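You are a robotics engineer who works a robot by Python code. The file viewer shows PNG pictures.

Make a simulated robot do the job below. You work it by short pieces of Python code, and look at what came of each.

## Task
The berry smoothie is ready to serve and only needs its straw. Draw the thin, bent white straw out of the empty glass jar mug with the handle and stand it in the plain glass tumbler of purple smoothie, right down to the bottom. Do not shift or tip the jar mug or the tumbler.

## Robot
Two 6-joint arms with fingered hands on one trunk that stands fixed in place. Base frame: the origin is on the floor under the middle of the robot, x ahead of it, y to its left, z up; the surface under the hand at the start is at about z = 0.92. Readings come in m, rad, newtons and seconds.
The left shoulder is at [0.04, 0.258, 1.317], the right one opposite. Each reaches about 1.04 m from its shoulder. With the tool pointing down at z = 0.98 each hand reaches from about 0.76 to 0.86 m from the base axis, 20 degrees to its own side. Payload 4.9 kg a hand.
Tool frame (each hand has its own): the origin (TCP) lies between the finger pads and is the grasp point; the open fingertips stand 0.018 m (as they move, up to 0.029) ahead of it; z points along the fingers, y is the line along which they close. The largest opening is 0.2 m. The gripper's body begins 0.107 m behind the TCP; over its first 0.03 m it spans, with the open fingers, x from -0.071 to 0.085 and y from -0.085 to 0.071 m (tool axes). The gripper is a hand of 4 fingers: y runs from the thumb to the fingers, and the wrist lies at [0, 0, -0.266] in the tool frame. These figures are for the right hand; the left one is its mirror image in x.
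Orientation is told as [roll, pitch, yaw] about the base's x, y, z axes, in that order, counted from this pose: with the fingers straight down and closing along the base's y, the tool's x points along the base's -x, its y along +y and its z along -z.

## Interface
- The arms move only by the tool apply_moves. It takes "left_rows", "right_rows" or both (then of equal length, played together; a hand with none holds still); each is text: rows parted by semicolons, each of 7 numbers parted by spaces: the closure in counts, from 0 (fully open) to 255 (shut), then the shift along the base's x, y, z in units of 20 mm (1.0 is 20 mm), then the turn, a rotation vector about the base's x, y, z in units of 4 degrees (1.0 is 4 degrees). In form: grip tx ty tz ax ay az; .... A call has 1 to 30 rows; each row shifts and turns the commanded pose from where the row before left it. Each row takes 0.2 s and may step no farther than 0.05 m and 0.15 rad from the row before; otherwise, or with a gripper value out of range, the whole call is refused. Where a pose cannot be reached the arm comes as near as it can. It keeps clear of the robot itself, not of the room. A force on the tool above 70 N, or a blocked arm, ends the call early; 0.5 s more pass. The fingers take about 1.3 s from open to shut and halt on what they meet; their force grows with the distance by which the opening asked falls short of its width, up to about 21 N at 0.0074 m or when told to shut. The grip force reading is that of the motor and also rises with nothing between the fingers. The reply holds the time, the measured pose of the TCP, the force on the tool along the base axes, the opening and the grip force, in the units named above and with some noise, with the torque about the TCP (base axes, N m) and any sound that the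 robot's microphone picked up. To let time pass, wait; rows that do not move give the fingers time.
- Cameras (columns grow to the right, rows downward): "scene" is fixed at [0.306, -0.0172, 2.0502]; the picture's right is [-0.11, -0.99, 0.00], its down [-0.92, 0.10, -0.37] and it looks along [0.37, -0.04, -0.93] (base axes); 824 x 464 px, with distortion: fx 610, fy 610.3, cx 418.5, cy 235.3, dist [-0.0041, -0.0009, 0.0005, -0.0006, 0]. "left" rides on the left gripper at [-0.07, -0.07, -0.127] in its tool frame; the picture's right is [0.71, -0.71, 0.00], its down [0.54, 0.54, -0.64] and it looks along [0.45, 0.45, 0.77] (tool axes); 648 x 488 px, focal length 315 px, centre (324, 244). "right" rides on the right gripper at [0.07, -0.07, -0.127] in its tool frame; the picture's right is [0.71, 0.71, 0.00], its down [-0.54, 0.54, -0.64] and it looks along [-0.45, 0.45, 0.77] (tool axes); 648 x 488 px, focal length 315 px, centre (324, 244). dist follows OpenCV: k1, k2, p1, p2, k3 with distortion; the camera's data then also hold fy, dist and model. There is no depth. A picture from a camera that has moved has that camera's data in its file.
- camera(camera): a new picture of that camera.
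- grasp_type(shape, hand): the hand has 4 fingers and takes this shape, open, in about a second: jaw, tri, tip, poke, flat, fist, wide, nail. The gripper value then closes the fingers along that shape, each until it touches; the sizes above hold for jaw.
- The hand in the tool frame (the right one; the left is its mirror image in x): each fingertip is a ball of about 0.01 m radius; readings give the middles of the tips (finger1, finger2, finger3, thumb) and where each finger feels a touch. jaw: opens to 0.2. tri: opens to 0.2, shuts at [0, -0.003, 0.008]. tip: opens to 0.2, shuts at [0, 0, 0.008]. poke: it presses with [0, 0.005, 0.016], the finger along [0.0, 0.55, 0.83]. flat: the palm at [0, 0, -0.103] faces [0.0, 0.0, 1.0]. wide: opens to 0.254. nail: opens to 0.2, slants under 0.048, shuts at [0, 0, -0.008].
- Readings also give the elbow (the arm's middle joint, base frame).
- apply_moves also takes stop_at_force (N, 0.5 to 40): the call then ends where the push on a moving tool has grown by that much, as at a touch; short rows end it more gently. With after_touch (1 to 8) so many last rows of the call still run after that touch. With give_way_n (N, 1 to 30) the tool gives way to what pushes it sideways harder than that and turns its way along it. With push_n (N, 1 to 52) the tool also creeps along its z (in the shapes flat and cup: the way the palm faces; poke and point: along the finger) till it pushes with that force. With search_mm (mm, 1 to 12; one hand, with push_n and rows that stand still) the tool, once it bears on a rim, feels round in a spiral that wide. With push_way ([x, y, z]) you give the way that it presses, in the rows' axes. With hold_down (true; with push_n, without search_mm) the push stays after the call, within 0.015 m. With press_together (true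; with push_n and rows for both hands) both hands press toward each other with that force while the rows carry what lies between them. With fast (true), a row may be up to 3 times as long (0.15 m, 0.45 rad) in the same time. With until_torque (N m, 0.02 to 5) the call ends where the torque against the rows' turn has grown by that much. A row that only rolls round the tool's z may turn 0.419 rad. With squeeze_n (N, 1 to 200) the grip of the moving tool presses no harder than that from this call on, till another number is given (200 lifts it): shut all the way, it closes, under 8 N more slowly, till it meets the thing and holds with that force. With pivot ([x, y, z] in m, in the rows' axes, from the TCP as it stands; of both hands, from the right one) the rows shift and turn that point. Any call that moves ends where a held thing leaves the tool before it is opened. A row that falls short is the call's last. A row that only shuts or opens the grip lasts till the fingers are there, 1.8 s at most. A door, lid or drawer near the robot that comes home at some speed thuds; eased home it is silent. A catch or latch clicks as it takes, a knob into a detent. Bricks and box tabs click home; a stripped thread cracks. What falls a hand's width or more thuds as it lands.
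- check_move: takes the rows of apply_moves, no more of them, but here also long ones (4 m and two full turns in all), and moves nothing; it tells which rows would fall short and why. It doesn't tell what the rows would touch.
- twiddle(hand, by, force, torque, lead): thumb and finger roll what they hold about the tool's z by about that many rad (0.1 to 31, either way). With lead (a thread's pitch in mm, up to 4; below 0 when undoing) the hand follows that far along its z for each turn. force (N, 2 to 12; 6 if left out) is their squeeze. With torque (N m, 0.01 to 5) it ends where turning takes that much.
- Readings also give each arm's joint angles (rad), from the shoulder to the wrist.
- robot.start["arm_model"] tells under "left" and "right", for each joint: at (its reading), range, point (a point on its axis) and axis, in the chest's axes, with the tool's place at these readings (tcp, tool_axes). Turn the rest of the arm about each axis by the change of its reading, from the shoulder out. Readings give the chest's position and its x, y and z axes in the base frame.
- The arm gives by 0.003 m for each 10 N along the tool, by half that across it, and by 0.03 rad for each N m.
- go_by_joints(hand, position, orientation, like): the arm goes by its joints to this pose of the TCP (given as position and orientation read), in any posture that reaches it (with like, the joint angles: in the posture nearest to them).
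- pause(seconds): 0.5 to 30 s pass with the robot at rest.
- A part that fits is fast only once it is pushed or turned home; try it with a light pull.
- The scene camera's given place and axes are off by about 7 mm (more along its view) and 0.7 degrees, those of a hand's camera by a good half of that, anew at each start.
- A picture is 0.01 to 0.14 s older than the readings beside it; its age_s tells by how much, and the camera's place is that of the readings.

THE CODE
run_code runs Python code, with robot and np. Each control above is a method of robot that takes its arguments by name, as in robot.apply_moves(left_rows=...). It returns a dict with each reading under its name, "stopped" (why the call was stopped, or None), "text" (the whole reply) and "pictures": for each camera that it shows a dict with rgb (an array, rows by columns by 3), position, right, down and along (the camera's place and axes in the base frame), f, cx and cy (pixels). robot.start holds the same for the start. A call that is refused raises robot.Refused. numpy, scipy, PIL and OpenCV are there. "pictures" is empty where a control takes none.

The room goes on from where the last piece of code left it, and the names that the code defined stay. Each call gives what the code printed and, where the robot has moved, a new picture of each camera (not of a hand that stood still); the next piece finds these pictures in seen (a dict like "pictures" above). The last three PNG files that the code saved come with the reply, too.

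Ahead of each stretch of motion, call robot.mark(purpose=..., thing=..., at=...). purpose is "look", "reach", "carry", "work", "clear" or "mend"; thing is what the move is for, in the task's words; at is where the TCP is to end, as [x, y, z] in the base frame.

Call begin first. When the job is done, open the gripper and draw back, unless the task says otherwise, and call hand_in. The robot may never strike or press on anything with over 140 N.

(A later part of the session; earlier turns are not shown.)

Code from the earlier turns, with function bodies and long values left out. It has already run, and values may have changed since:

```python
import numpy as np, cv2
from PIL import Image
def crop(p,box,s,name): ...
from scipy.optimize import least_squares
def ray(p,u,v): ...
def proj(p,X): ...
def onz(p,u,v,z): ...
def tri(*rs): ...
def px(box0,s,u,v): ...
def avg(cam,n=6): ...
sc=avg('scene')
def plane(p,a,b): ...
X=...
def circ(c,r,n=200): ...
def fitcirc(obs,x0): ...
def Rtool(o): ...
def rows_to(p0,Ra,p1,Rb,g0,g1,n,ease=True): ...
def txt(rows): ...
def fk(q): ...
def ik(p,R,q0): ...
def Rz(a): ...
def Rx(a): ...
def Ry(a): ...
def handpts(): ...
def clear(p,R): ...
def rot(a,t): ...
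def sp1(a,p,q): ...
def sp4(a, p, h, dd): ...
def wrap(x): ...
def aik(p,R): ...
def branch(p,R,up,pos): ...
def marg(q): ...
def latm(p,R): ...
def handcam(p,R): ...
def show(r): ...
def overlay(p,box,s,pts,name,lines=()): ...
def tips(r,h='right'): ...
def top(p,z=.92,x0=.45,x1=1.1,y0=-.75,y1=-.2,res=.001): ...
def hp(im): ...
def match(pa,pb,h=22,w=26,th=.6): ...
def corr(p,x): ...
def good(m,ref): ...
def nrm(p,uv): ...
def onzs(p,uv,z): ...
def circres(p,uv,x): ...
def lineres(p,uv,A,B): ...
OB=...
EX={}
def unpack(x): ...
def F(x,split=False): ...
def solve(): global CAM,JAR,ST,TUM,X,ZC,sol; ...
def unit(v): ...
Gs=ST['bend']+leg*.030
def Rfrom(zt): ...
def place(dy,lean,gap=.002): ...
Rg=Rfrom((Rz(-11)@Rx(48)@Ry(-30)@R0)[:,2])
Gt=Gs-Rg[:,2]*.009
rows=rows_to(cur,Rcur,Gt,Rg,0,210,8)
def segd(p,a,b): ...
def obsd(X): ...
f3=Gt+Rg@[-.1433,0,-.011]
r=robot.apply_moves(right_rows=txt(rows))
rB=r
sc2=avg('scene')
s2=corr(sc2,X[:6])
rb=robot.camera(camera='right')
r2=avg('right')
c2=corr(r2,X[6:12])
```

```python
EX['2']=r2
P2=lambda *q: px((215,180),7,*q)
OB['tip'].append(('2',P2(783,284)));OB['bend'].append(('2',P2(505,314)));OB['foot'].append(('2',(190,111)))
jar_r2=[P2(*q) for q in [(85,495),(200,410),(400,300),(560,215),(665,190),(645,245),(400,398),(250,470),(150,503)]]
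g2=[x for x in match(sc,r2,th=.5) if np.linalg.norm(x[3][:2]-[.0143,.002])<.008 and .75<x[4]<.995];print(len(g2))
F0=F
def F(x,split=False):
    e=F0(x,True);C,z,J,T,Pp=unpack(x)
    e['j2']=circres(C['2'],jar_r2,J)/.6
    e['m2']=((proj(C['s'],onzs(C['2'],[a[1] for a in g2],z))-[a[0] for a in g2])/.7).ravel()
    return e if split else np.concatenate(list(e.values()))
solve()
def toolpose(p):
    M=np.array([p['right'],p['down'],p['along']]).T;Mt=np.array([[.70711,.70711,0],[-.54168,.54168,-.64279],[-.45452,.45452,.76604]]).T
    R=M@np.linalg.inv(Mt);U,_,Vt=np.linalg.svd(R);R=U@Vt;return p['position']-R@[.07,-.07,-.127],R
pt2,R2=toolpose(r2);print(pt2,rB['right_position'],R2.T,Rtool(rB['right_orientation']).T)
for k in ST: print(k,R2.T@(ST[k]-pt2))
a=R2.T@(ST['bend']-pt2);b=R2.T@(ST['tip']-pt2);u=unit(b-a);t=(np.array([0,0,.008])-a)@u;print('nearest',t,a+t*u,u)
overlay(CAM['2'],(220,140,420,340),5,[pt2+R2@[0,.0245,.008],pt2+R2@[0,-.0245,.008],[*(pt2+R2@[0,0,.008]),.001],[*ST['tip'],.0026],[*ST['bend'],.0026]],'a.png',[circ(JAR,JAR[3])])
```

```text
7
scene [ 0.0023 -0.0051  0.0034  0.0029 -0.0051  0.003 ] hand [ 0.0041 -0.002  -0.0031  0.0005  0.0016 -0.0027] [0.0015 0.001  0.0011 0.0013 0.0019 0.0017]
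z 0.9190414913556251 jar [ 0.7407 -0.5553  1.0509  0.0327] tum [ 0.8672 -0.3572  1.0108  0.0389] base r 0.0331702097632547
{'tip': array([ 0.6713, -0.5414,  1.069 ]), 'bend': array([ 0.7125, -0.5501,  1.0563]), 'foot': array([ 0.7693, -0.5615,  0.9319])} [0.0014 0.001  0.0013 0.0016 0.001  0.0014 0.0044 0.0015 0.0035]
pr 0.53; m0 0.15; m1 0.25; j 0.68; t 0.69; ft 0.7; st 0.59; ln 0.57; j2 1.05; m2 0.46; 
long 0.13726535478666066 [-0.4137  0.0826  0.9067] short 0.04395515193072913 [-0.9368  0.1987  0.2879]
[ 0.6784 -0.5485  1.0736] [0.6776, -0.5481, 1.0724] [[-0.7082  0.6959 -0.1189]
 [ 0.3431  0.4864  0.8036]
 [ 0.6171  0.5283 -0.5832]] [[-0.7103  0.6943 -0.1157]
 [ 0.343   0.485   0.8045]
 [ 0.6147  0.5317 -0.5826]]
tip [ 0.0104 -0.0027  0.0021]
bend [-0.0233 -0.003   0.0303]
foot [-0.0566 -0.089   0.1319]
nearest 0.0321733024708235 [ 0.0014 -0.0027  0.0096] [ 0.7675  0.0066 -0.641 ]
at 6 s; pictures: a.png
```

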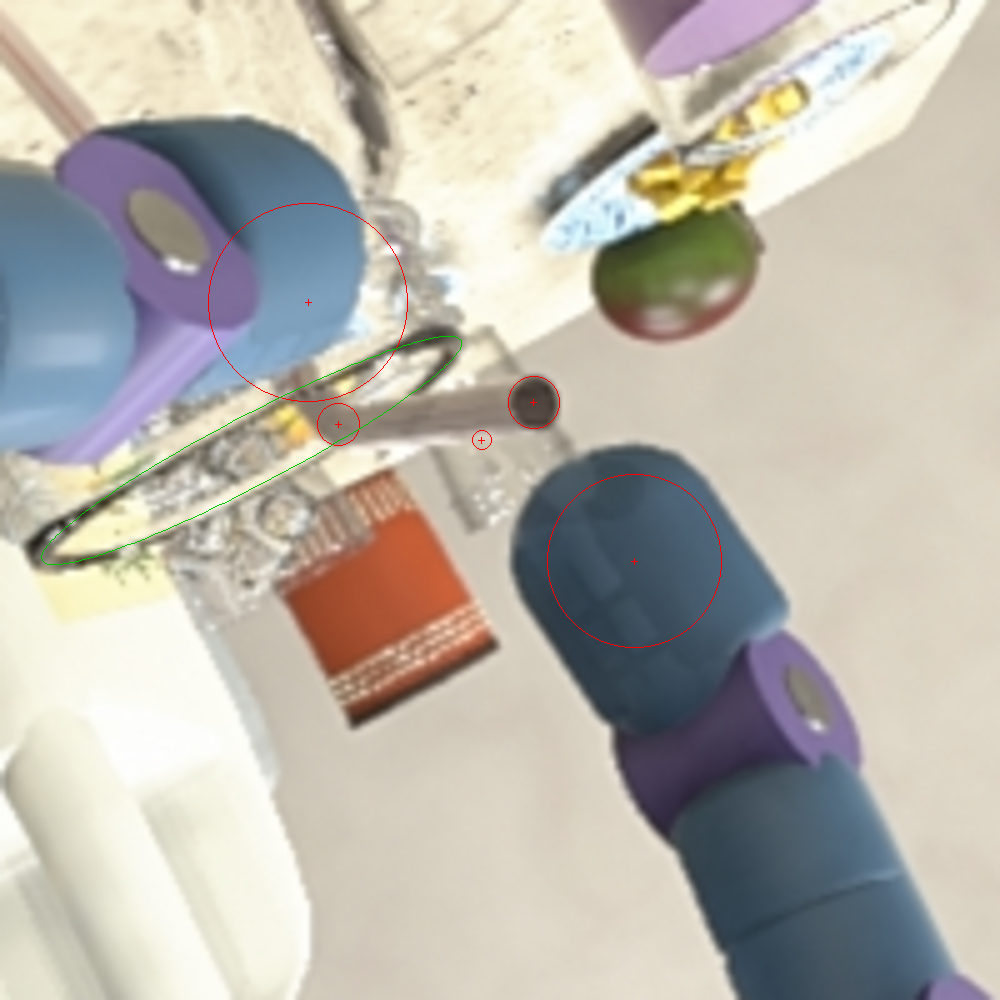

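```python
ck=robot.check_move(right_rows='218 0 0 0 0 0 0');print(ck['text'])
import re,ast
ft=np.array(ast.literal_eval(re.search(r'\[\[.*\]\]',ck['text']).group(0)))
print((ft-pt2)@R2)
```

```text
every row is in reach
right fingertips at the last pose, as now bent (base frame): [[0.573, -0.454, 1.062], [0.689, -0.534, 1.085], [0.773, -0.65, 1.095], [0.673, -0.557, 1.046]]
[[ 0.1417  0.0005 -0.0083]
 [ 0.0012  0.0198  0.0076]
 [-0.1402  0.0003 -0.0077]
 [ 0.0011 -0.0282  0.0083]]
at 6 s; pictures: scene
```

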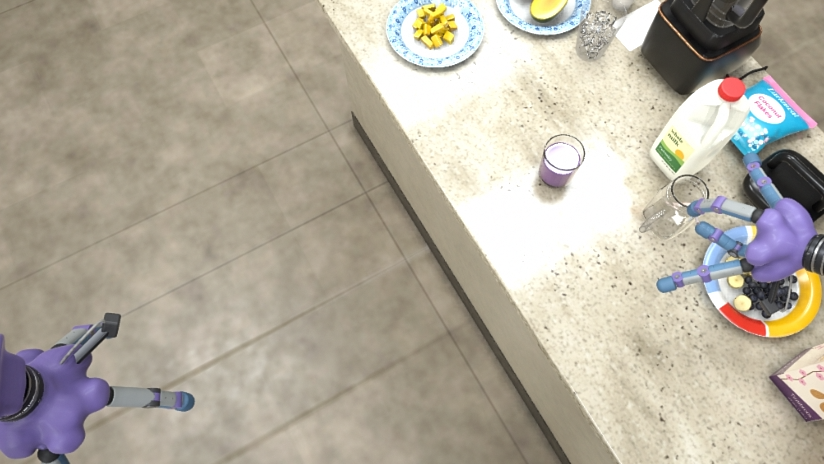

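```python
sh=R2@np.array([.001,-.0015,.002])
robot.mark(purpose='reach',thing='the bent white straw in the jar mug',at=[float(x) for x in pt2+sh])
r=robot.apply_moves(right_rows=txt([[228,*(sh/.02),0,0,0],[255,0,0,0,0,0,0]]),squeeze_n=5);show(r);rC=r
r3=avg('right',3);r3=avg('right');c3=corr(r3,X[6:12]);pt3,R3=toolpose(r3)
overlay(c3,(150,70,400,300),4,[[*ST['tip'],.0026],[*ST['bend'],.0026],[*ST['foot'],.0026]],'a.png',[circ(JAR,JAR[3])])
```

```text
stopped None
time_s: 8.1
right_position: [0.6782, -0.546, 1.0703]
right_orientation: [0.951, -0.115, -0.778]
right_ft_force: [0.1, 0.8, -0.2]
right_wrist_torque: [0.0, 0.0, 0.02]
right_gripper_width: 0.0008
right_gripper_force: 4.9
right_shape: tip
right_fingertips: [[0.134, -0.0004, -0.0029], [0.0001, 0.0106, 0.0084], [-0.1337, -0.0003, -0.0025], [-0.0003, -0.012, 0.0084]]
right_touch: [-, [0.0, 0.0026, 0.0078], -, [-0.0002, -0.0032, 0.0077]]
right_joint angles: [0.358, 1.038, 0.0, 1.332, -1.81, 1.442, 1.611]
right_elbow: [0.1379, -0.5789, 1.1476]
right joints allow a turn about the tool's z of: [1.396, -4.538]
at 8 s; pictures: scene, right, a.png
```

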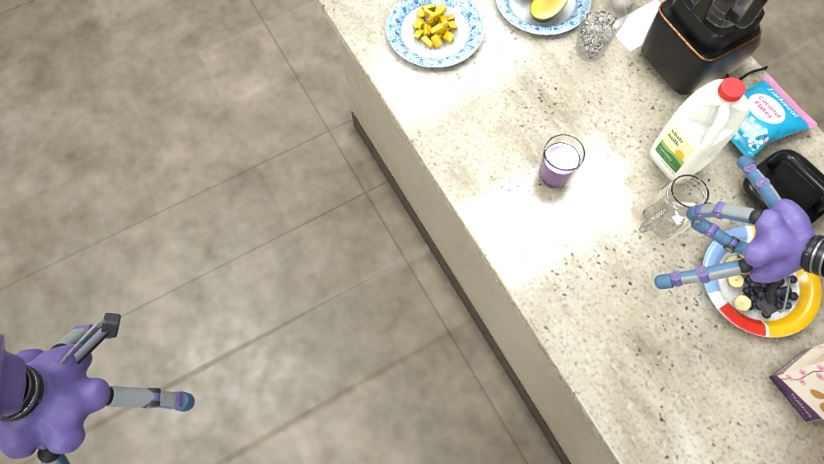

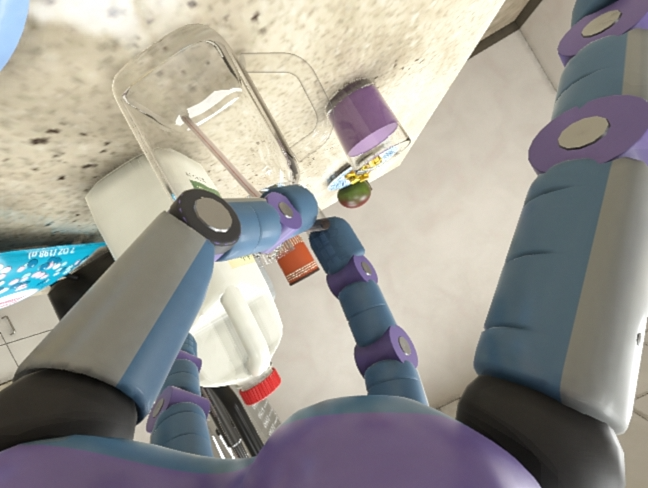

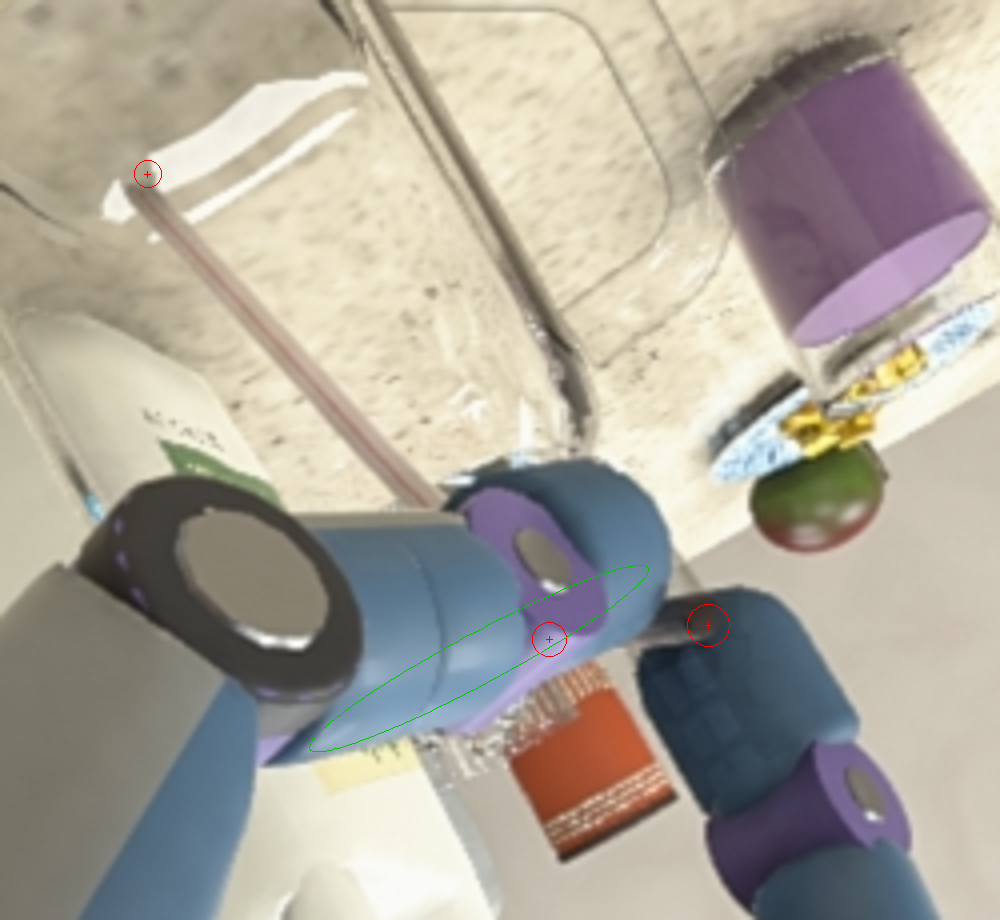

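```python
from scipy.interpolate import CubicSpline, PchipInterpolator
cur=pt3.copy();Rcur=R3.copy()
o,dd=ray(c3,*px((150,70),4,137,190));foot0=o+dd*((ST['foot']-o)@dd);print('foot',foot0,'TCP',cur)
dl=unit(ST['bend']-foot0);print(dl)
h=unit(dl[:2]);lean=np.degrees(np.arccos(dl[2]))
footT=np.r_[TUM[:2]+h*(.0342-.002-.082*np.tan(np.radians(lean))),.93];print(lean,footT)
mid=np.r_[JAR[:2],JAR[2]]
V=np.array([foot0,(foot0+mid)/2,mid,mid+[-.002,.012,.036],mid+[.03,.06,.048],footT+[-.025,-.04,.15],footT+[0,0,.125]])
s=np.r_[0,np.cumsum(np.linalg.norm(np.diff(V,axis=0),axis=1))];sp=PchipInterpolator(s,V)
n=18;t=np.linspace(0,1,n+1);ss=s[-1]*(.25*t+.75*(3*t*t-2*t**3));path=sp(ss)
rows=[[255,*((path[i+1]-path[i])/.02),0,0,0] for i in range(n)]
for f in path:
    p=cur+f-foot0;q=branch(p,Rcur,False,True);print(f,None if q is None else (q.round(2),round(marg(q),2)),clear(p,Rcur))
p=cur+footT-foot0;print(p,branch(p,Rcur,False,True),clear(p,Rcur),fk(branch(p,Rcur,False,True))[2][3])
print(robot.check_move(right_rows=txt(rows+[[255,0,0,-1.25,0,0,0]]*5))['text'])
```

```text
foot [ 0.7706 -0.5646  0.9334] TCP [ 0.6803 -0.5464  1.0707]
[-0.4249  0.106   0.899 ]
25.96911309036932 [ 0.8747 -0.3591  0.93  ]
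[ 0.7706 -0.5646  0.9334] (array([ 0.37,  1.03,  0.  ,  1.33, -1.82,  1.45,  1.61]), np.float64(0.54)) (np.float64(0.027), 'milk')
[ 0.7686 -0.564   0.9413] (array([ 0.36,  1.05,  0.  ,  1.34, -1.81,  1.45,  1.62]), np.float64(0.52)) (np.float64(0.029), 'milk')
[ 0.7654 -0.563   0.954 ] (array([ 0.36,  1.07,  0.  ,  1.36, -1.79,  1.45,  1.64]), np.float64(0.5)) (np.float64(0.032), 'milk')
[ 0.7611 -0.5617  0.9708] (array([ 0.36,  1.1 ,  0.  ,  1.39, -1.77,  1.44,  1.67]), np.float64(0.47)) (np.float64(0.04), 'milk')
[ 0.7559 -0.56    0.9912] (array([ 0.35,  1.15,  0.  ,  1.42, -1.74,  1.44,  1.7 ]), np.float64(0.43)) (np.float64(0.054), 'milk')
[ 0.7491 -0.5585  1.0145] (array([ 0.35,  1.2 ,  0.  ,  1.45, -1.69,  1.43,  1.73]), np.float64(0.37)) (np.float64(0.065), 'milktop')
[ 0.7423 -0.5565  1.0403] (array([ 0.35,  1.25,  0.  ,  1.47, -1.65,  1.43,  1.76]), np.float64(0.32)) (np.float64(0.075), 'milktop')
[ 0.7394 -0.5513  1.07  ] (array([ 0.4 ,  1.26,  0.  ,  1.49, -1.68,  1.48,  1.8 ]), np.float64(0.31)) (np.float64(0.088), 'milktop')
[ 0.7401 -0.5383  1.0899] (array([ 0.45,  1.24,  0.  ,  1.52, -1.74,  1.52,  1.84]), np.float64(0.33)) (np.float64(0.097), 'milktop')
[ 0.7574 -0.5127  1.0973] (array([ 0.56,  1.11,  0.  ,  1.53, -1.93,  1.63,  1.87]), np.float64(0.46)) (np.float64(0.09), 'milktop')
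[ 0.7771 -0.4869  1.0987] (array([ 0.65,  0.99,  0.  ,  1.53, -2.1 ,  1.71,  1.88]), np.float64(0.58)) (np.float64(0.084), 'milktop')
[ 0.796  -0.4639  1.0965] (array([ 0.7 ,  0.88,  0.  ,  1.52, -2.23,  1.77,  1.88]), np.float64(0.63)) (np.float64(0.08), 'milktop')
[ 0.8149 -0.4422  1.0923] (array([ 0.74,  0.79,  0.  ,  1.5 , -2.35,  1.8 ,  1.87]), np.float64(0.52)) (np.float64(0.079), 'milktop')
[ 0.8321 -0.4221  1.0871] (array([ 0.78,  0.71,  0.  ,  1.49, -2.44,  1.83,  1.86]), np.float64(0.43)) (np.float64(0.082), 'milktop')
[ 0.8463 -0.4039  1.0815] (array([ 0.8 ,  0.65,  0.  ,  1.47, -2.51,  1.84,  1.85]), np.float64(0.36)) (np.float64(0.089), 'milktop')
[ 0.8572 -0.388   1.0751] (array([ 0.81,  0.6 ,  0.  ,  1.46, -2.56,  1.83,  1.85]), np.float64(0.3)) (np.float64(0.098), 'milktop')
[ 0.8654 -0.375   1.0668] (array([ 0.81,  0.56,  0.  ,  1.45, -2.59,  1.83,  1.85]), np.float64(0.27)) (np.float64(0.105), 'milktop')
[ 0.8712 -0.3652  1.0596] (array([ 0.81,  0.53,  0.  ,  1.45, -2.61,  1.82,  1.85]), np.float64(0.25)) (np.float64(0.111), 'milktop')
[ 0.8747 -0.3591  1.055 ] (array([ 0.8 ,  0.51,  0.  ,  1.44, -2.63,  1.81,  1.85]), np.float64(0.23)) (np.float64(0.116), 'milktop')
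[ 0.7844 -0.3409  1.0673] [ 0.6098  0.4995  0.      1.4118 -2.5047  1.5744  1.8166] (np.float64(0.06), 'handle') [ 0.2547 -0.4369  1.0676]
every row is in reach
right fingertips at the last pose, as now bent (base frame): [[0.685, -0.249, 1.054], [0.791, -0.331, 1.07], [0.875, -0.436, 1.085], [0.783, -0.343, 1.053]]
at 8 s; pictures: scene
```

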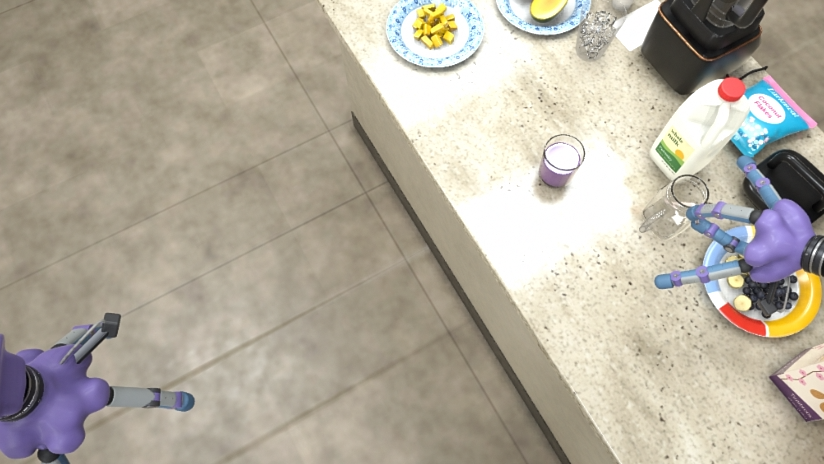

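```python
robot.mark(purpose='carry',thing='the straw, out of the jar mug and into the tumbler of smoothie',at=[float(x) for x in cur+footT-foot0])
r=robot.apply_moves(right_rows=txt(rows));show(r);rD=r
r4=avg('right',2);r4=avg('right');sc4=avg('scene');c4=corr(r4,X[6:12]);s4=corr(sc4,X[:6]);pt4,R4=toolpose(r4)
loc={k:R3.T@(v-pt3) for k,v in dict(foot=foot0,bend=ST['bend'],tip=ST['tip']).items()}
pred={k:pt4+R4@v for k,v in loc.items()};print(pred)
overlay(c4,(60,20,360,280),4,[[*v,.0026] for v in pred.values()],'a.png',[circ(TUM,TUM[3])])
overlay(s4,(520,80,740,260),5,[[*v,.0026] for v in pred.values()],'b.png',[circ(TUM,TUM[3]),circ(JAR,JAR[3])])
```

```text
stopped None
time_s: 12.2
right_position: [0.7815, -0.3402, 1.1913]
right_orientation: [0.951, -0.115, -0.778]
right_ft_force: [-1.5, -0.3, -0.5]
right_wrist_torque: [0.02, -0.04, 0.0]
right_gripper_width: 0.0012
right_gripper_force: 5.8
right_shape: tip
right_fingertips: [[0.1213, 0.0002, 0.0037], [-0.0001, 0.0093, 0.0091], [-0.1203, 0.0004, 0.0037], [-0.0003, -0.012, 0.0084]]
right_touch: [-, [0.0002, 0.0019, 0.0086], -, [-0.0003, -0.0036, 0.0088]]
right_joint angles: [0.799, 0.518, 0.0, 1.45, -2.62, 1.81, 1.854]
right_elbow: [0.2942, -0.444, 1.1148]
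right joints allow a turn about the tool's z of: [1.047, -4.712]
{'foot': array([ 0.8733, -0.3601,  1.055 ]), 'bend': array([ 0.815 , -0.3461,  1.1778]), 'tip': array([ 0.7738, -0.3374,  1.1905])}
at 12 s; pictures: scene, right, a.png, b.png
```

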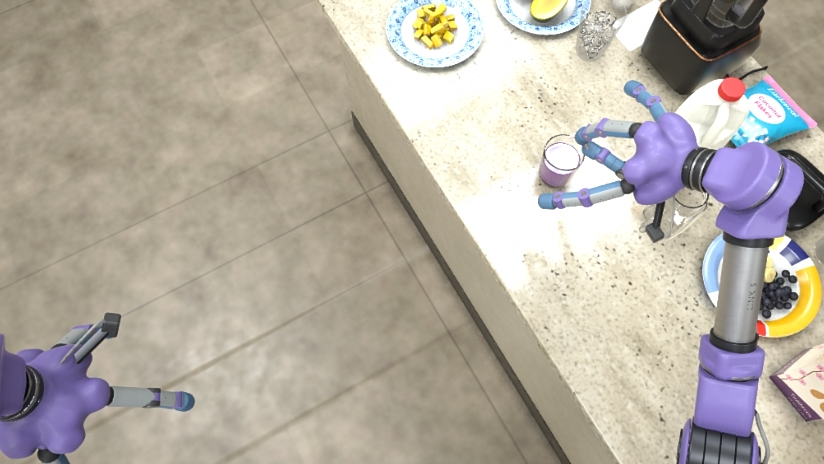

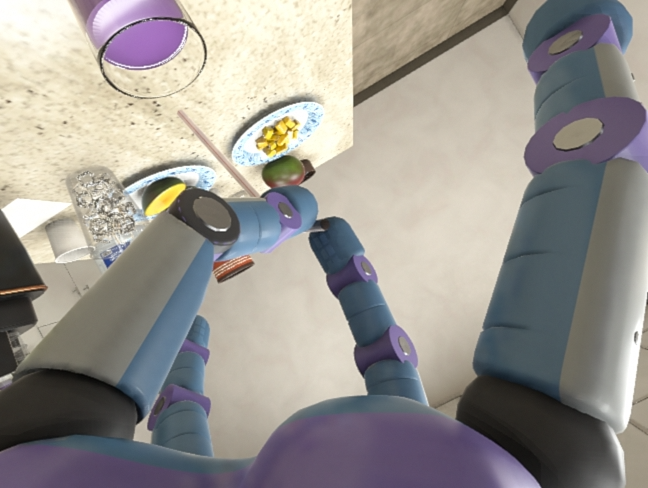

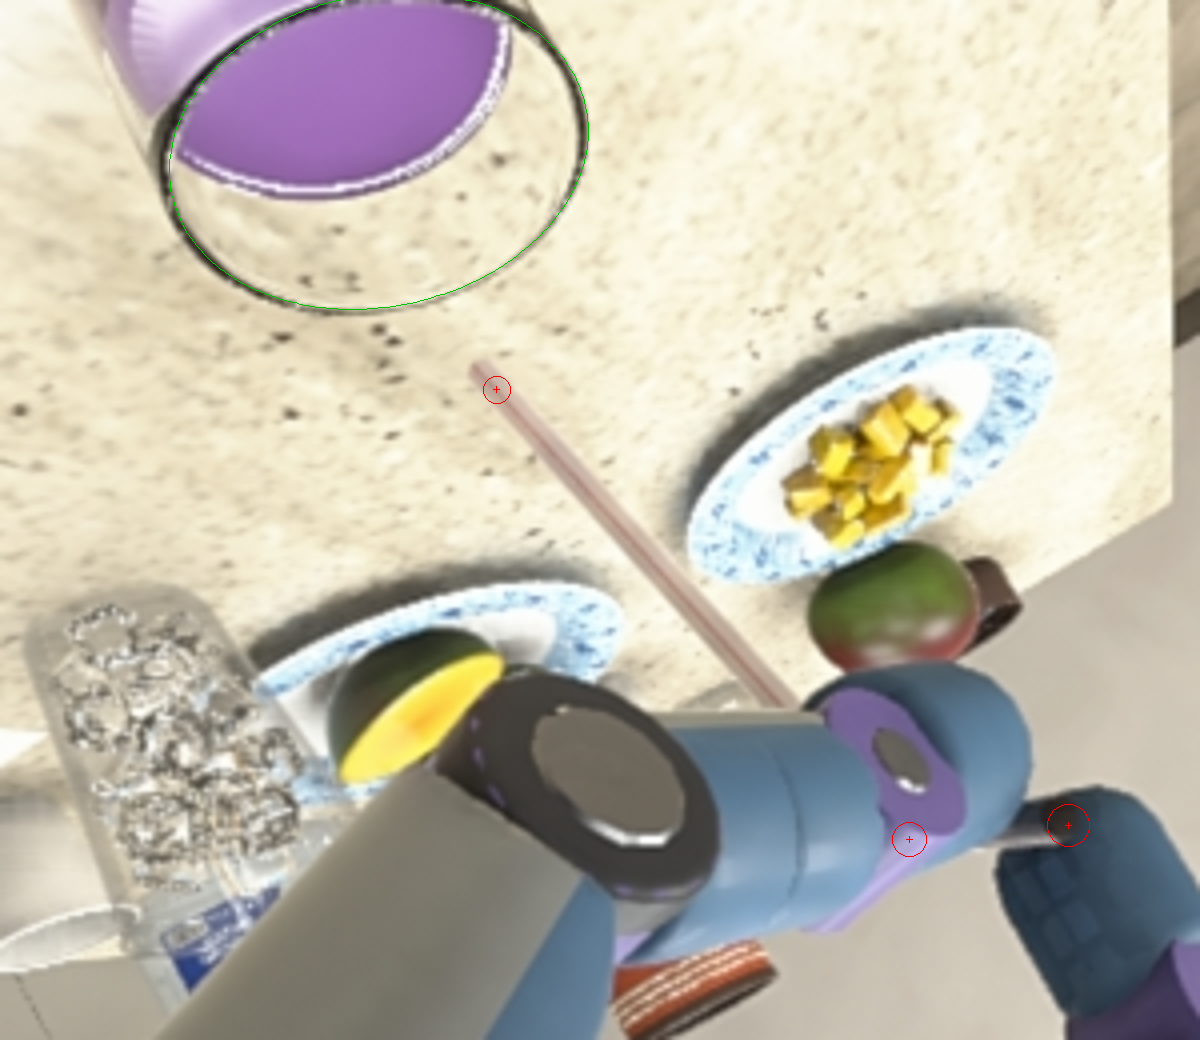

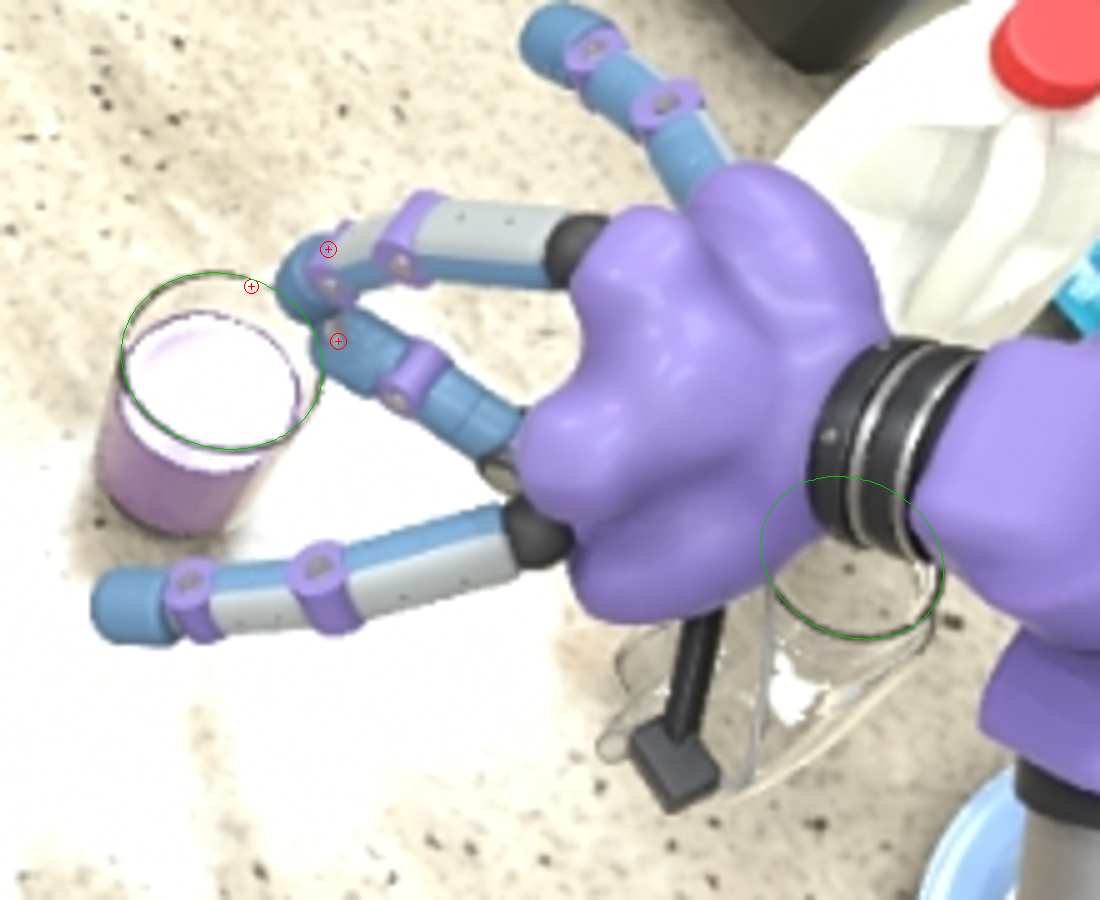

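```python
EX['4']=r4
P4=lambda *q: px((60,20),4,*q)
t_r4=[P4(*q) for q in [(163,170),(185,95),(250,35),(205,255),(280,300),(360,313),(450,293),(530,240),(575,180),(584,120),(555,50),(510,12)]]
F1=F
def F(x,split=False):
    e=F1(x,True);C,z,J,T,Pp=unpack(x)
    e['t4']=circres(C['4'],t_r4,T)/.6
    e['st']=np.concatenate([(proj(C[k],Pp[n])[0]-uv)/(6 if n=='foot' else .5) for n in OB for k,uv in OB[n]])
    return e if split else np.concatenate(list(e.values()))
solve()
lb=[px((295,115),9,*q) for q in [(160,255),(250,210),(350,186),(450,182),(510,200)]]
s=least_squares(lambda x:circres(CAM['1'],lb,np.r_[TUM[:2],x]),[.93,.03]);print('liquid bottom z,r',s.x,s.fun)
lb3=[px((150,70),4,*q) for q in [(718,178),(745,140),(790,100),(840,72),(885,58)]]
c3=corr(r3,X[6:12]);s=least_squares(lambda x:circres(c3,lb3,np.r_[TUM[:2],x]),[.93,.03]);print('liquid bottom z,r',s.x,s.fun)
c4=CAM['4'];s4=corr(sc4,X[:6])
B=pt4+R4@R3.T@(ST['bend']-pt3);Ft=pt4+R4@R3.T@(ST['foot']-pt3)
o,dd=ray(c4,*P4(478,366));Xf,e=tri((o,dd),(B,unit(Ft-B)));print('foot on old axis',Xf,e,np.linalg.norm(Xf-B),B,pt4)
df=(sc4['rgb'].astype(float)-sc['rgb'].astype(float)*sc4['rgb'][60:130,480:560].mean()/sc['rgb'][60:130,480:560].mean())
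q=dict(s4);q['rgb']=np.clip(128+df*4,0,255).astype(np.uint8)
overlay(q,(545,115,605,165),16,[[*Xf,.0026],[*B,.0026]],'a.png')
crop(sc4,(545,115,605,165),16,'b.png');crop(r4,(165,95,275,205),9,'c.png')
```

```text
scene [ 0.0048 -0.0073  0.0062  0.0002 -0.0051  0.0026] hand [ 0.0009 -0.0038 -0.0023  0.0004  0.0054 -0.001 ] [0.0018 0.0013 0.0012 0.0015 0.0022 0.0017]
z 0.9183457743655902 jar [ 0.7364 -0.5576  1.0533  0.0324] tum [ 0.8656 -0.3586  1.0101  0.0387] base r 0.032827904855914025
{'tip': array([ 0.6723, -0.5426,  1.0665]), 'bend': array([ 0.7129, -0.5513,  1.0538]), 'foot': array([ 0.7691, -0.5635,  0.9313])} [0.0016 0.0015 0.0016 0.0016 0.0015 0.0016 0.0053 0.0023 0.0061]
pr 1.51; m0 0.18; m1 0.43; j 2.3; t 0.76; ft 0.91; st 1.95; ln 0.24; j2 9.68; m2 0.79; t4 0.87; 
long 0.13541323708138037 [-0.4152  0.0898  0.9053] short 0.0434455951901787 [-0.9354  0.2009  0.2909]
liquid bottom z,r [0.9326 0.0386] [-0.2847  0.0425  0.1256 -0.0986  0.2062]
liquid bottom z,r [0.9302 0.0352] [-0.2136 -0.0443 -0.1922  0.2027  0.2003]
foot on old axis [ 0.8754 -0.3605  1.0455] [np.float64(0.0008847670129392841), np.float64(0.0008847670129393311)] 0.14364678340368123 [ 0.8154 -0.3472  1.1753] [ 0.7828 -0.3424  1.1921]
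at 12 s; pictures: a.png, b.png, c.png
```

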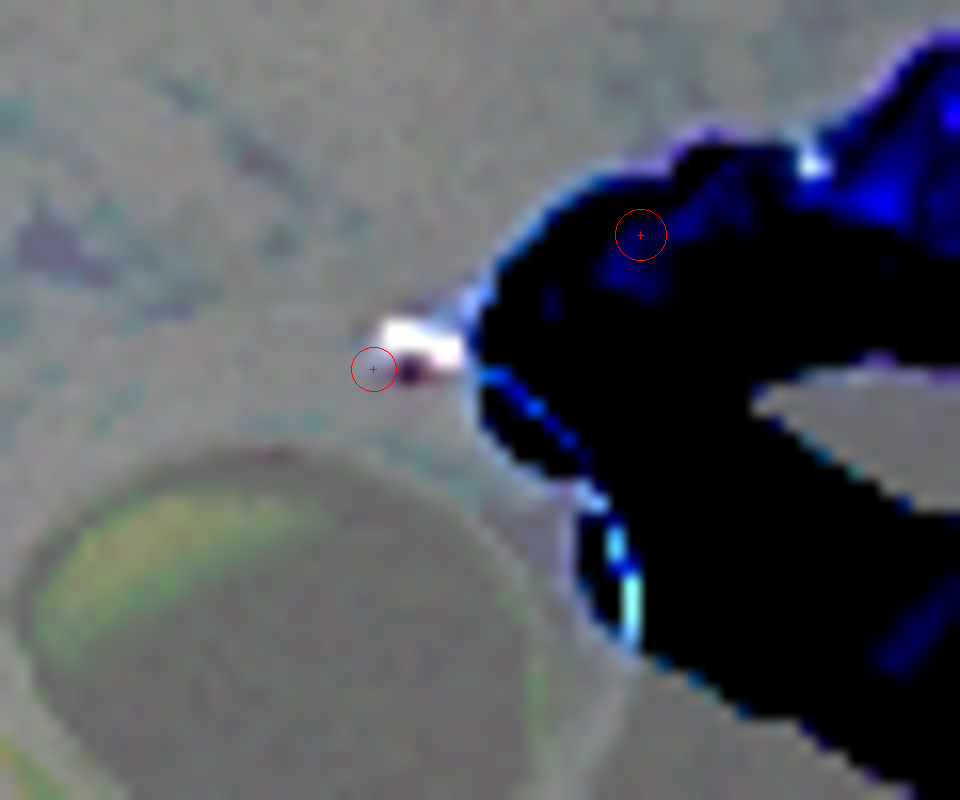

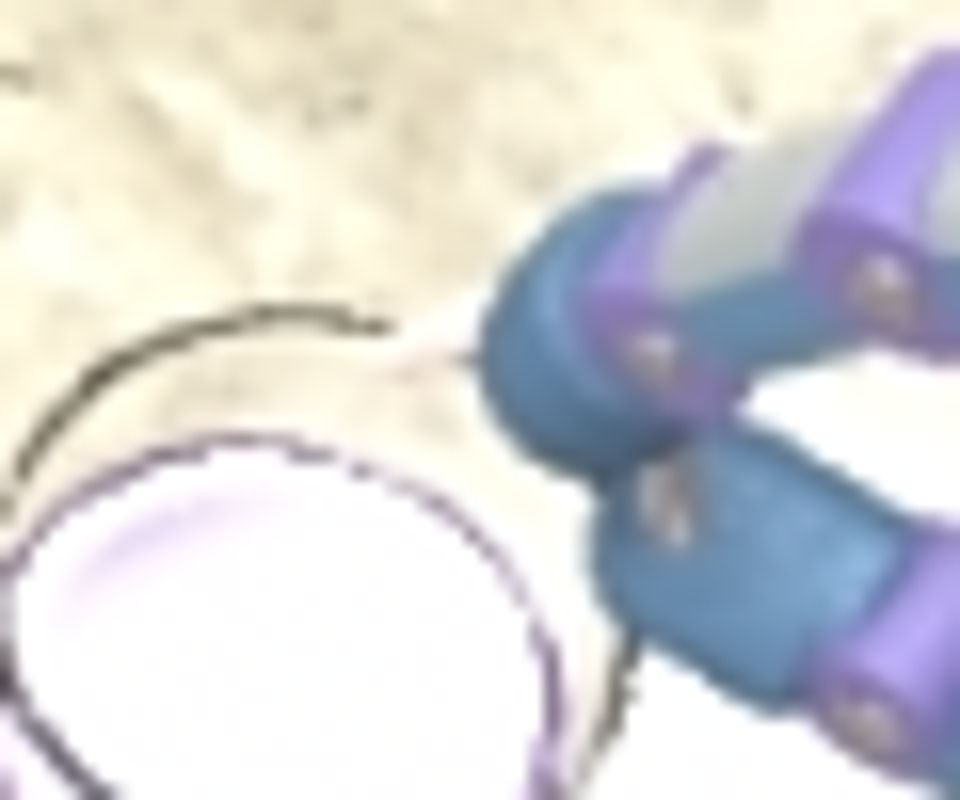

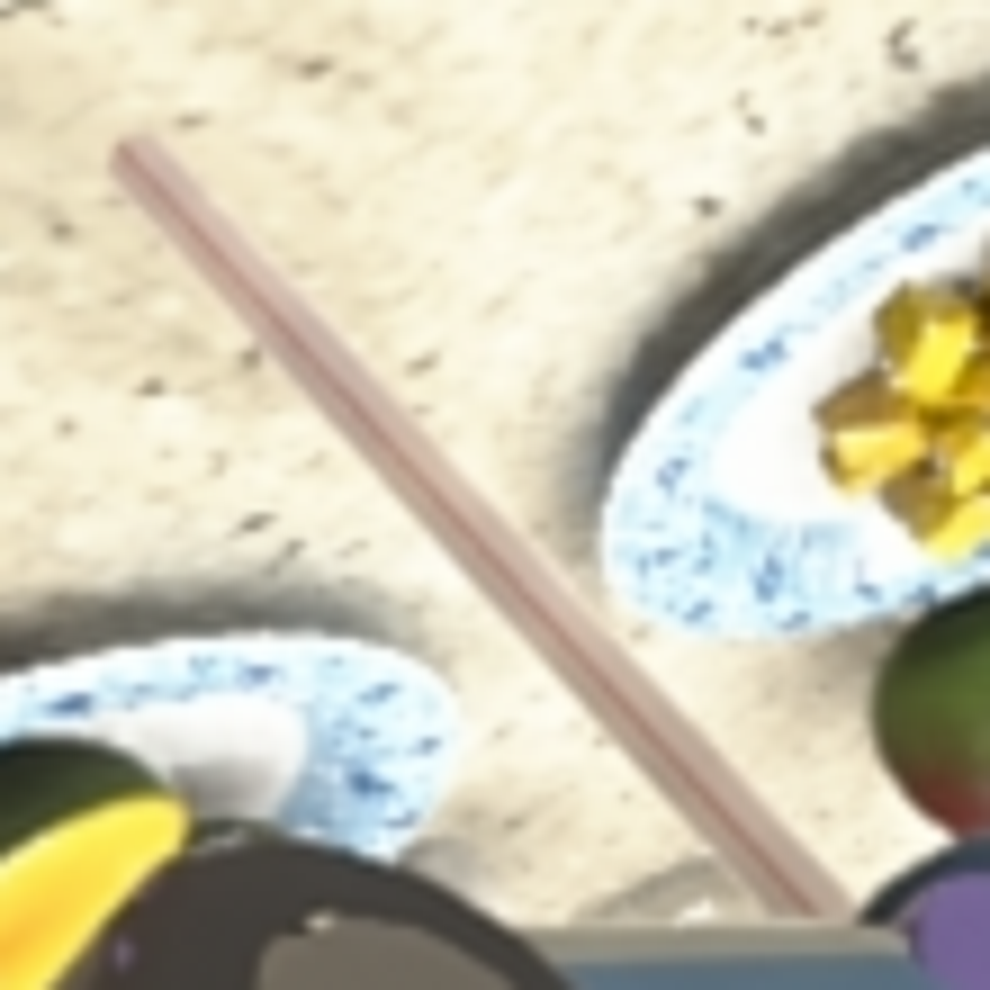

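```python
x0=np.r_[0.0023,-0.0051,0.0034,0.0029,-0.0051,0.003,0.0041,-0.002,-0.0031,0.0005,0.0016,-0.0027,.919,.7407,-.5553,1.0509,.0327,.8672,-.3572,1.0108,.0389,.6713,-.5414,1.069,.7125,-.5501,1.0563,.7693,-.5615,.9319,.033,np.zeros(17)]
solve()
c3=corr(r3,X[6:12]);c4=CAM['4'];s4=corr(sc4,X[:6])
for cam,pts in ((CAM['1'],lb),(c3,lb3)):
    s=least_squares(lambda x:circres(cam,pts,np.r_[TUM[:2],x[0],.031]),[.93]);print('liquid bottom z',s.x,s.fun)
B=pt4+R4@R3.T@(ST['bend']-pt3);Ft=pt4+R4@R3.T@(ST['foot']-pt3)
fr=ray(c4,*px((165,95),9,132,153))
print('old axis',tri(fr,(B,unit(Ft-B))))
Xf,e=tri(fr,ray(s4,*px((545,115),16,385,362)));print('two views',Xf,e,np.linalg.norm(Xf-B),B,unit(B-Xf))
```

```text
scene [ 0.0028 -0.0056  0.0046  0.0026 -0.005   0.0037] hand [ 0.0044 -0.002  -0.0028  0.0005  0.0013 -0.0022] [0.0014 0.001  0.001  0.0012 0.0016 0.0013]
z 0.919530427723412 jar [ 0.7402 -0.5551  1.0511  0.0326] tum [ 0.8664 -0.3575  1.0112  0.039 ] base r 0.03309454747918188
{'tip': array([ 0.6709, -0.5413,  1.0692]), 'bend': array([ 0.712 , -0.55  ,  1.0565]), 'foot': array([ 0.7701, -0.5607,  0.9312])} [0.0013 0.001  0.0012 0.0014 0.001  0.0013 0.0054 0.002  0.0062]
pr 0.56; m0 0.15; m1 0.26; j 0.68; t 0.67; ft 0.69; st 0.46; ln 0.51; j2 1.05; m2 0.46; t4 0.84; 
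long 0.13851553950321213 [-0.4195  0.077   0.9045] short 0.04382129313632993 [-0.9367  0.1991  0.2881]
liquid bottom z [0.9281] [-1.104   0.6656  0.8878 -0.1076 -1.76  ]
liquid bottom z [0.9297] [-1.3697  0.2932  0.4043  0.5382 -1.0384]
old axis (array([ 0.8759, -0.3585,  1.0475]), [np.float64(0.001984408216330392), np.float64(0.0019844082163304353)])
two views [ 0.8764 -0.3604  1.0478] [np.float64(6.385088880040283e-05), np.float64(6.385088880038987e-05)] 0.14496629683083784 [ 0.8144 -0.3459  1.178 ] [-0.4275  0.0995  0.8985]
at 12 s; pictures: none, as the robot has not moved
```

```python
dn=unit(B-Xf);h=unit(dn[:2]);dxy=h*.0035
end=pt4+np.r_[dxy,-.119]
robot.mark(purpose='carry',thing='the straw, down to the bottom of the tumbler of smoothie',at=[float(x) for x in end])
r=robot.apply_moves(right_rows=txt(rows_to(pt4,R4,pt4+np.r_[dxy,-.107],R4,255,255,8)));show(r)
im_a=robot.camera(camera='right')['pictures']['right']
if r['stopped'] is None:
    r=robot.apply_moves(right_rows=txt([[255,0,0,-.2,0,0,0]]*3+[[255,0,0,0,0,0,0]]*2),stop_at_force=2);show(r)
rE=r
r5=avg('right');sc5=avg('scene');c5=corr(r5,X[6:12]);s5=corr(sc5,X[:6]);pt5,R5=toolpose(r5)
loc=dict(foot=R4.T@(Xf-pt4),bend=R4.T@(B-pt4));pred={k:pt5+R5@v for k,v in loc.items()};print(pt5,pred)
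overlay(c5,(130,60,350,260),5,[[*v,.0026] for v in pred.values()],'a.png',[circ(TUM,TUM[3]),[pred['foot'],pred['bend']],circ([*TUM[:2],.9295],.031)])
overlay(s5,(500,110,720,270),5,[[*v,.0026] for v in pred.values()],'b.png',[circ(TUM,TUM[3]),circ(JAR,JAR[3])])
ims=[Image.fromarray(p['rgb']).crop((215,140,285,210)).resize((490,490),Image.BICUBIC) for p in (r4,im_a,r5)]
Image.fromarray(np.hstack([np.array(i) for i in ims])).save('c.png')
```

```text
stopped None
time_s: 14.3
right_position: [0.7782, -0.3409, 1.0833]
right_orientation: [0.951, -0.115, -0.778]
right_ft_force: [-0.1, 0.1, -0.7]
right_wrist_torque: [0.01, 0.01, 0.01]
right_gripper_width: 0.0012
right_gripper_force: 4.9
right_shape: tip
right_fingertips: [[0.1213, 0.0002, 0.0037], [-0.0001, 0.0093, 0.0091], [-0.1203, 0.0004, 0.0037], [-0.0003, -0.012, 0.0084]]
right_touch: [-, [-0.0004, 0.0019, 0.0081], -, [0.0003, -0.0044, 0.0083]]
right_joint angles: [0.616, 0.517, 0.0, 1.443, -2.506, 1.602, 1.838]
right_elbow: [0.2523, -0.4397, 1.0702]
right joints allow a turn about the tool's z of: [1.047, -4.712]
stopped None
time_s: 15.4
right_position: [0.7796, -0.3397, 1.0728]
right_orientation: [0.951, -0.115, -0.778]
right_ft_force: [0.5, -0.1, -0.4]
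right_mean force: [0.0, 0.19, 0.29]
right_wrist_torque: [-0.01, 0.02, -0.02]
right_gripper_width: 0.0012
right_gripper_force: 5.0
right_shape: tip
right_fingertips: [[0.1213, 0.0002, 0.0037], [-0.0001, 0.0093, 0.0091], [-0.1203, 0.0004, 0.0037], [-0.0003, -0.012, 0.0084]]
right_touch: [-, [0.0, 0.0018, 0.0076], -, [-0.0004, -0.0035, 0.0066]]
right_joint angles: [0.602, 0.511, 0.0, 1.438, -2.499, 1.583, 1.831]
right_elbow: [0.253, -0.4395, 1.0668]
right joints allow a turn about the tool's z of: [1.047, -4.712]
[ 0.7805 -0.3399  1.0741] {'foot': array([ 0.8742, -0.3579,  0.9297]), 'bend': array([ 0.8122, -0.3434,  1.0599])}
at 15 s; pictures: scene, right, a.png, b.png, c.png
```

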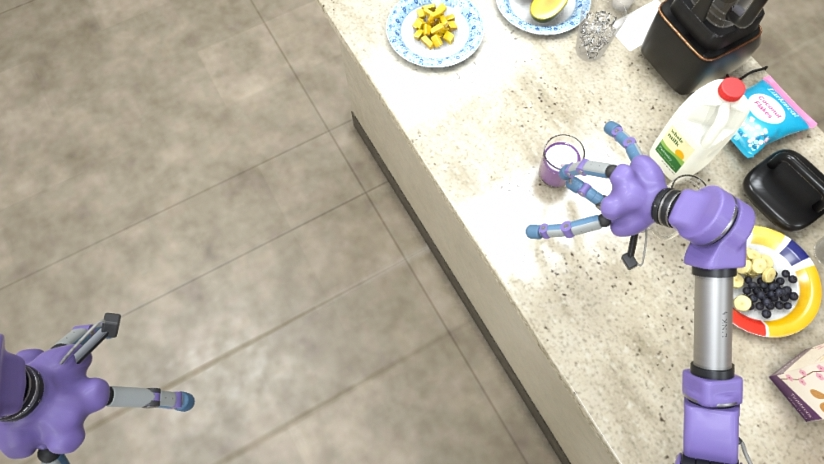

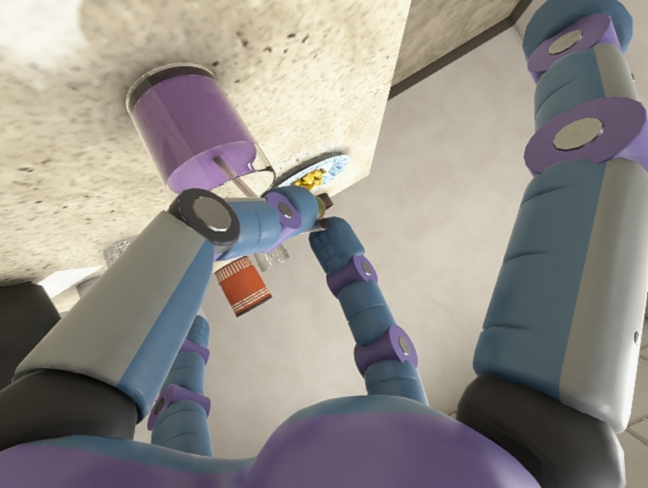

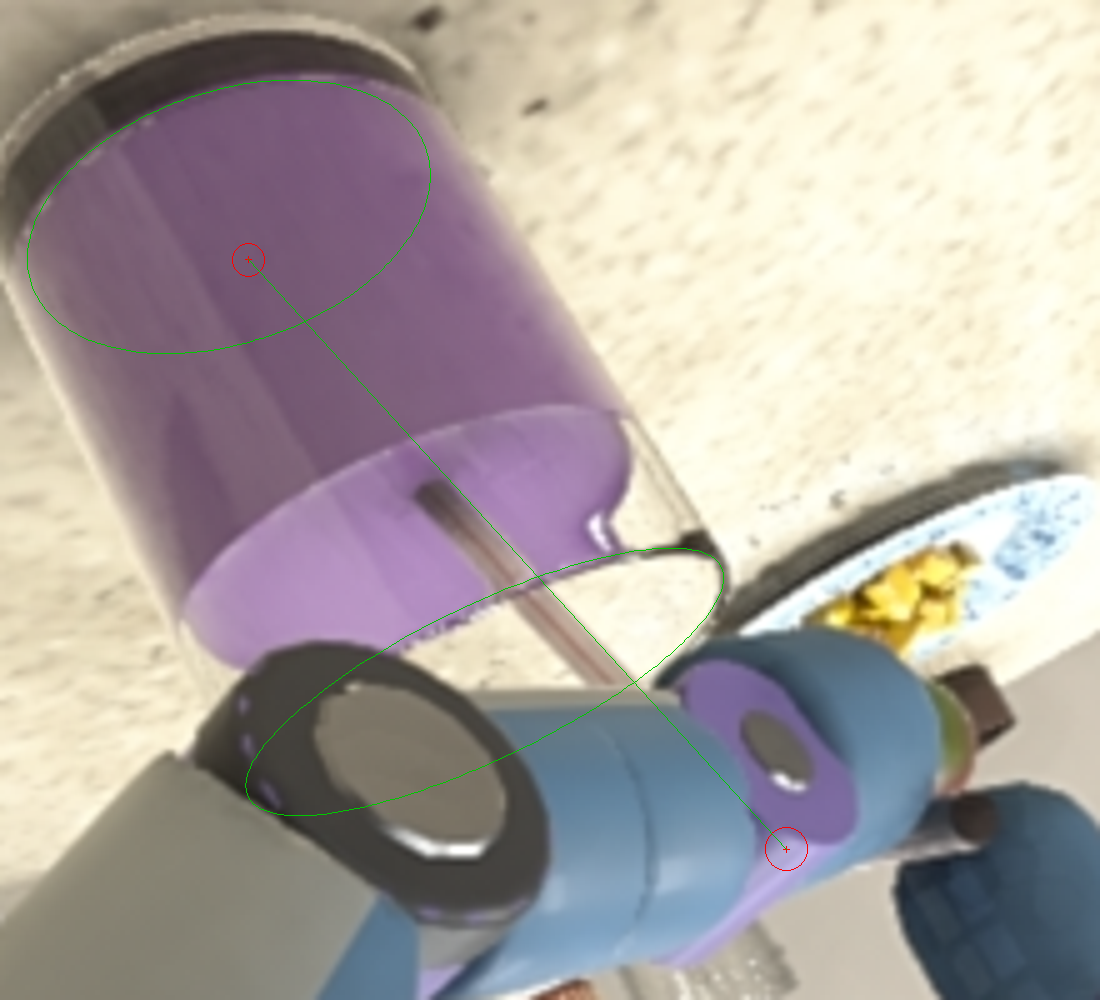

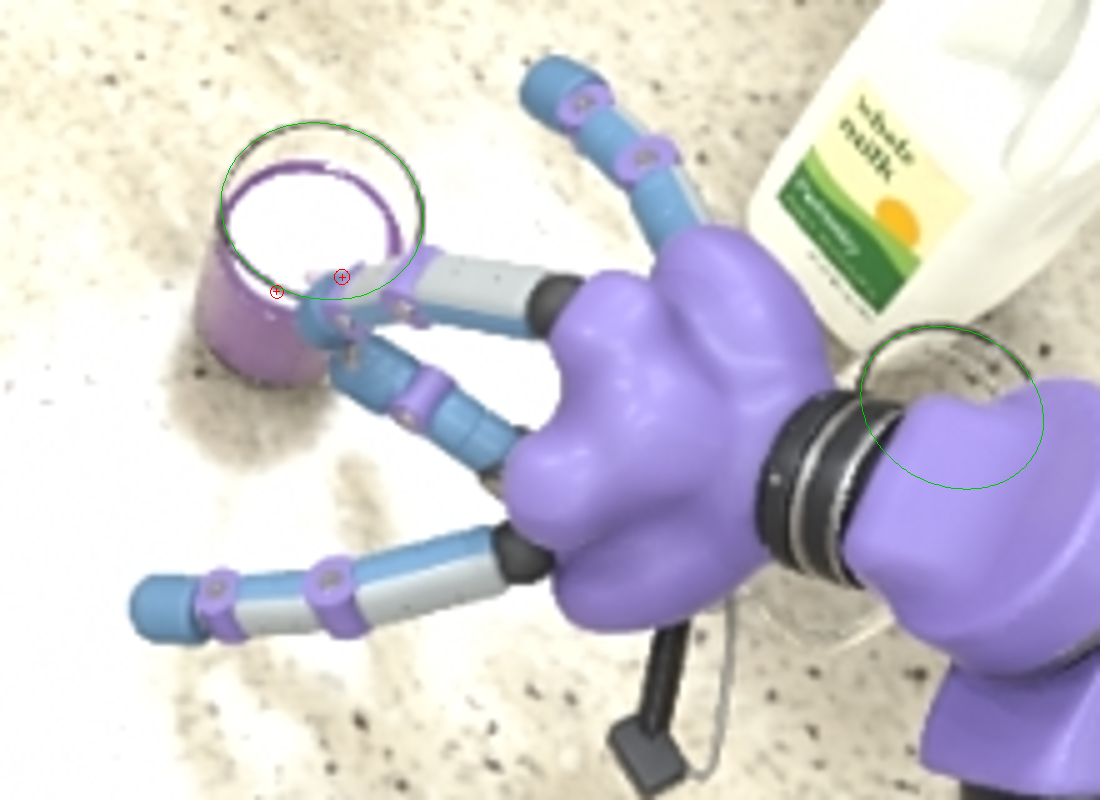

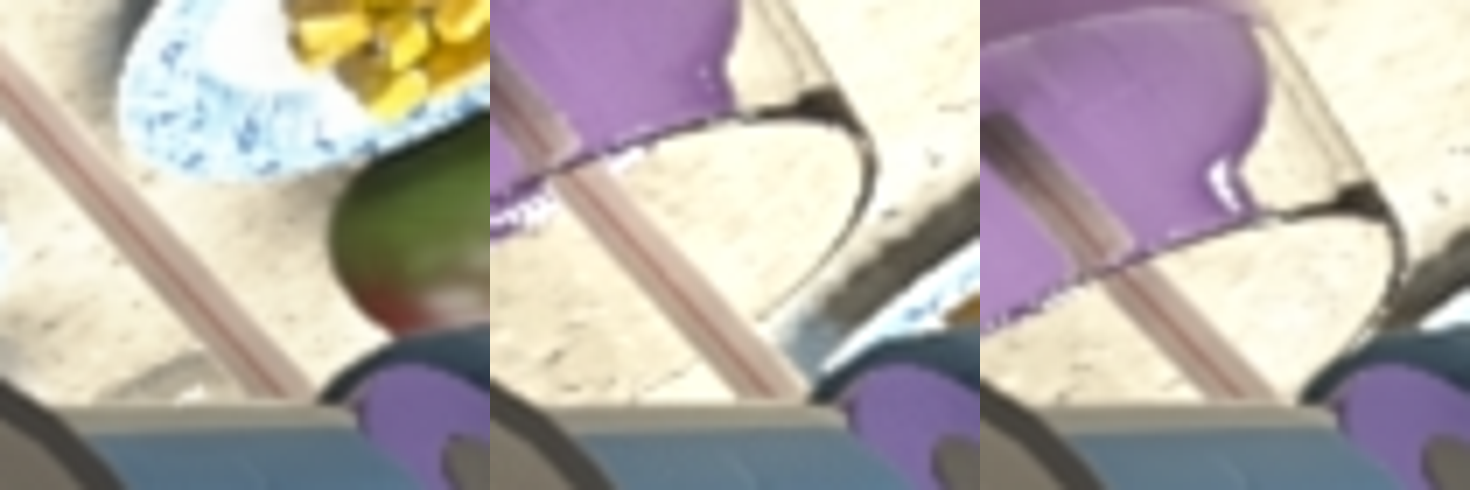

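```python
back=pt5+np.array([-.085,-.03,.095])
robot.mark(purpose='clear',thing='the straw standing in the tumbler',at=[float(x) for x in back])
r=robot.apply_moves(right_rows='195 0 0 0 0 0 0',squeeze_n=200);show(r);rF=r
r6=avg('right',2);r6=avg('right',4);c6=corr(r6,X[6:12])
overlay(c6,(150,80,390,290),5,[],'a.png',[circ(TUM,TUM[3])])
rows=rows_to(pt5,R5,back,R5,195,0,7)
for row,g in zip(rows,[190,170,130,90,45,0,0]): row[0]=g
print(robot.check_move(right_rows=txt(rows))['text'],branch(back,R5,False,True),clear(back,R5))
```

```text
stopped None
time_s: 16.7
right_position: [0.7796, -0.3398, 1.0727]
right_orientation: [0.95, -0.114, -0.777]
right_ft_force: [0.0, 0.6, 0.0]
right_mean force: [-0.16, -0.25, 0.19]
right_wrist_torque: [-0.01, 0.01, -0.02]
right_gripper_width: 0.0463
right_gripper_force: 0.1
right_shape: tip
right_fingertips: [[0.145, 0.0004, -0.0121], [-0.0006, 0.0343, 0.0083], [-0.1453, 0.0001, -0.0125], [0.0005, -0.0329, 0.0071]]
right_joint angles: [0.602, 0.511, 0.0, 1.438, -2.499, 1.583, 1.831]
right_elbow: [0.253, -0.4395, 1.0668]
right joints allow a turn about the tool's z of: [1.047, -4.712]
every row is in reach
right fingertips at the last pose, as now bent (base frame): [[0.584, -0.276, 1.159], [0.71, -0.35, 1.191], [0.789, -0.478, 1.192], [0.687, -0.382, 1.137]] [ 0.509   0.8236  0.      1.721  -2.2411  1.5926  2.0491] (np.float64(0.103), 'milktop')
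at 17 s; pictures: scene, right, a.png
```

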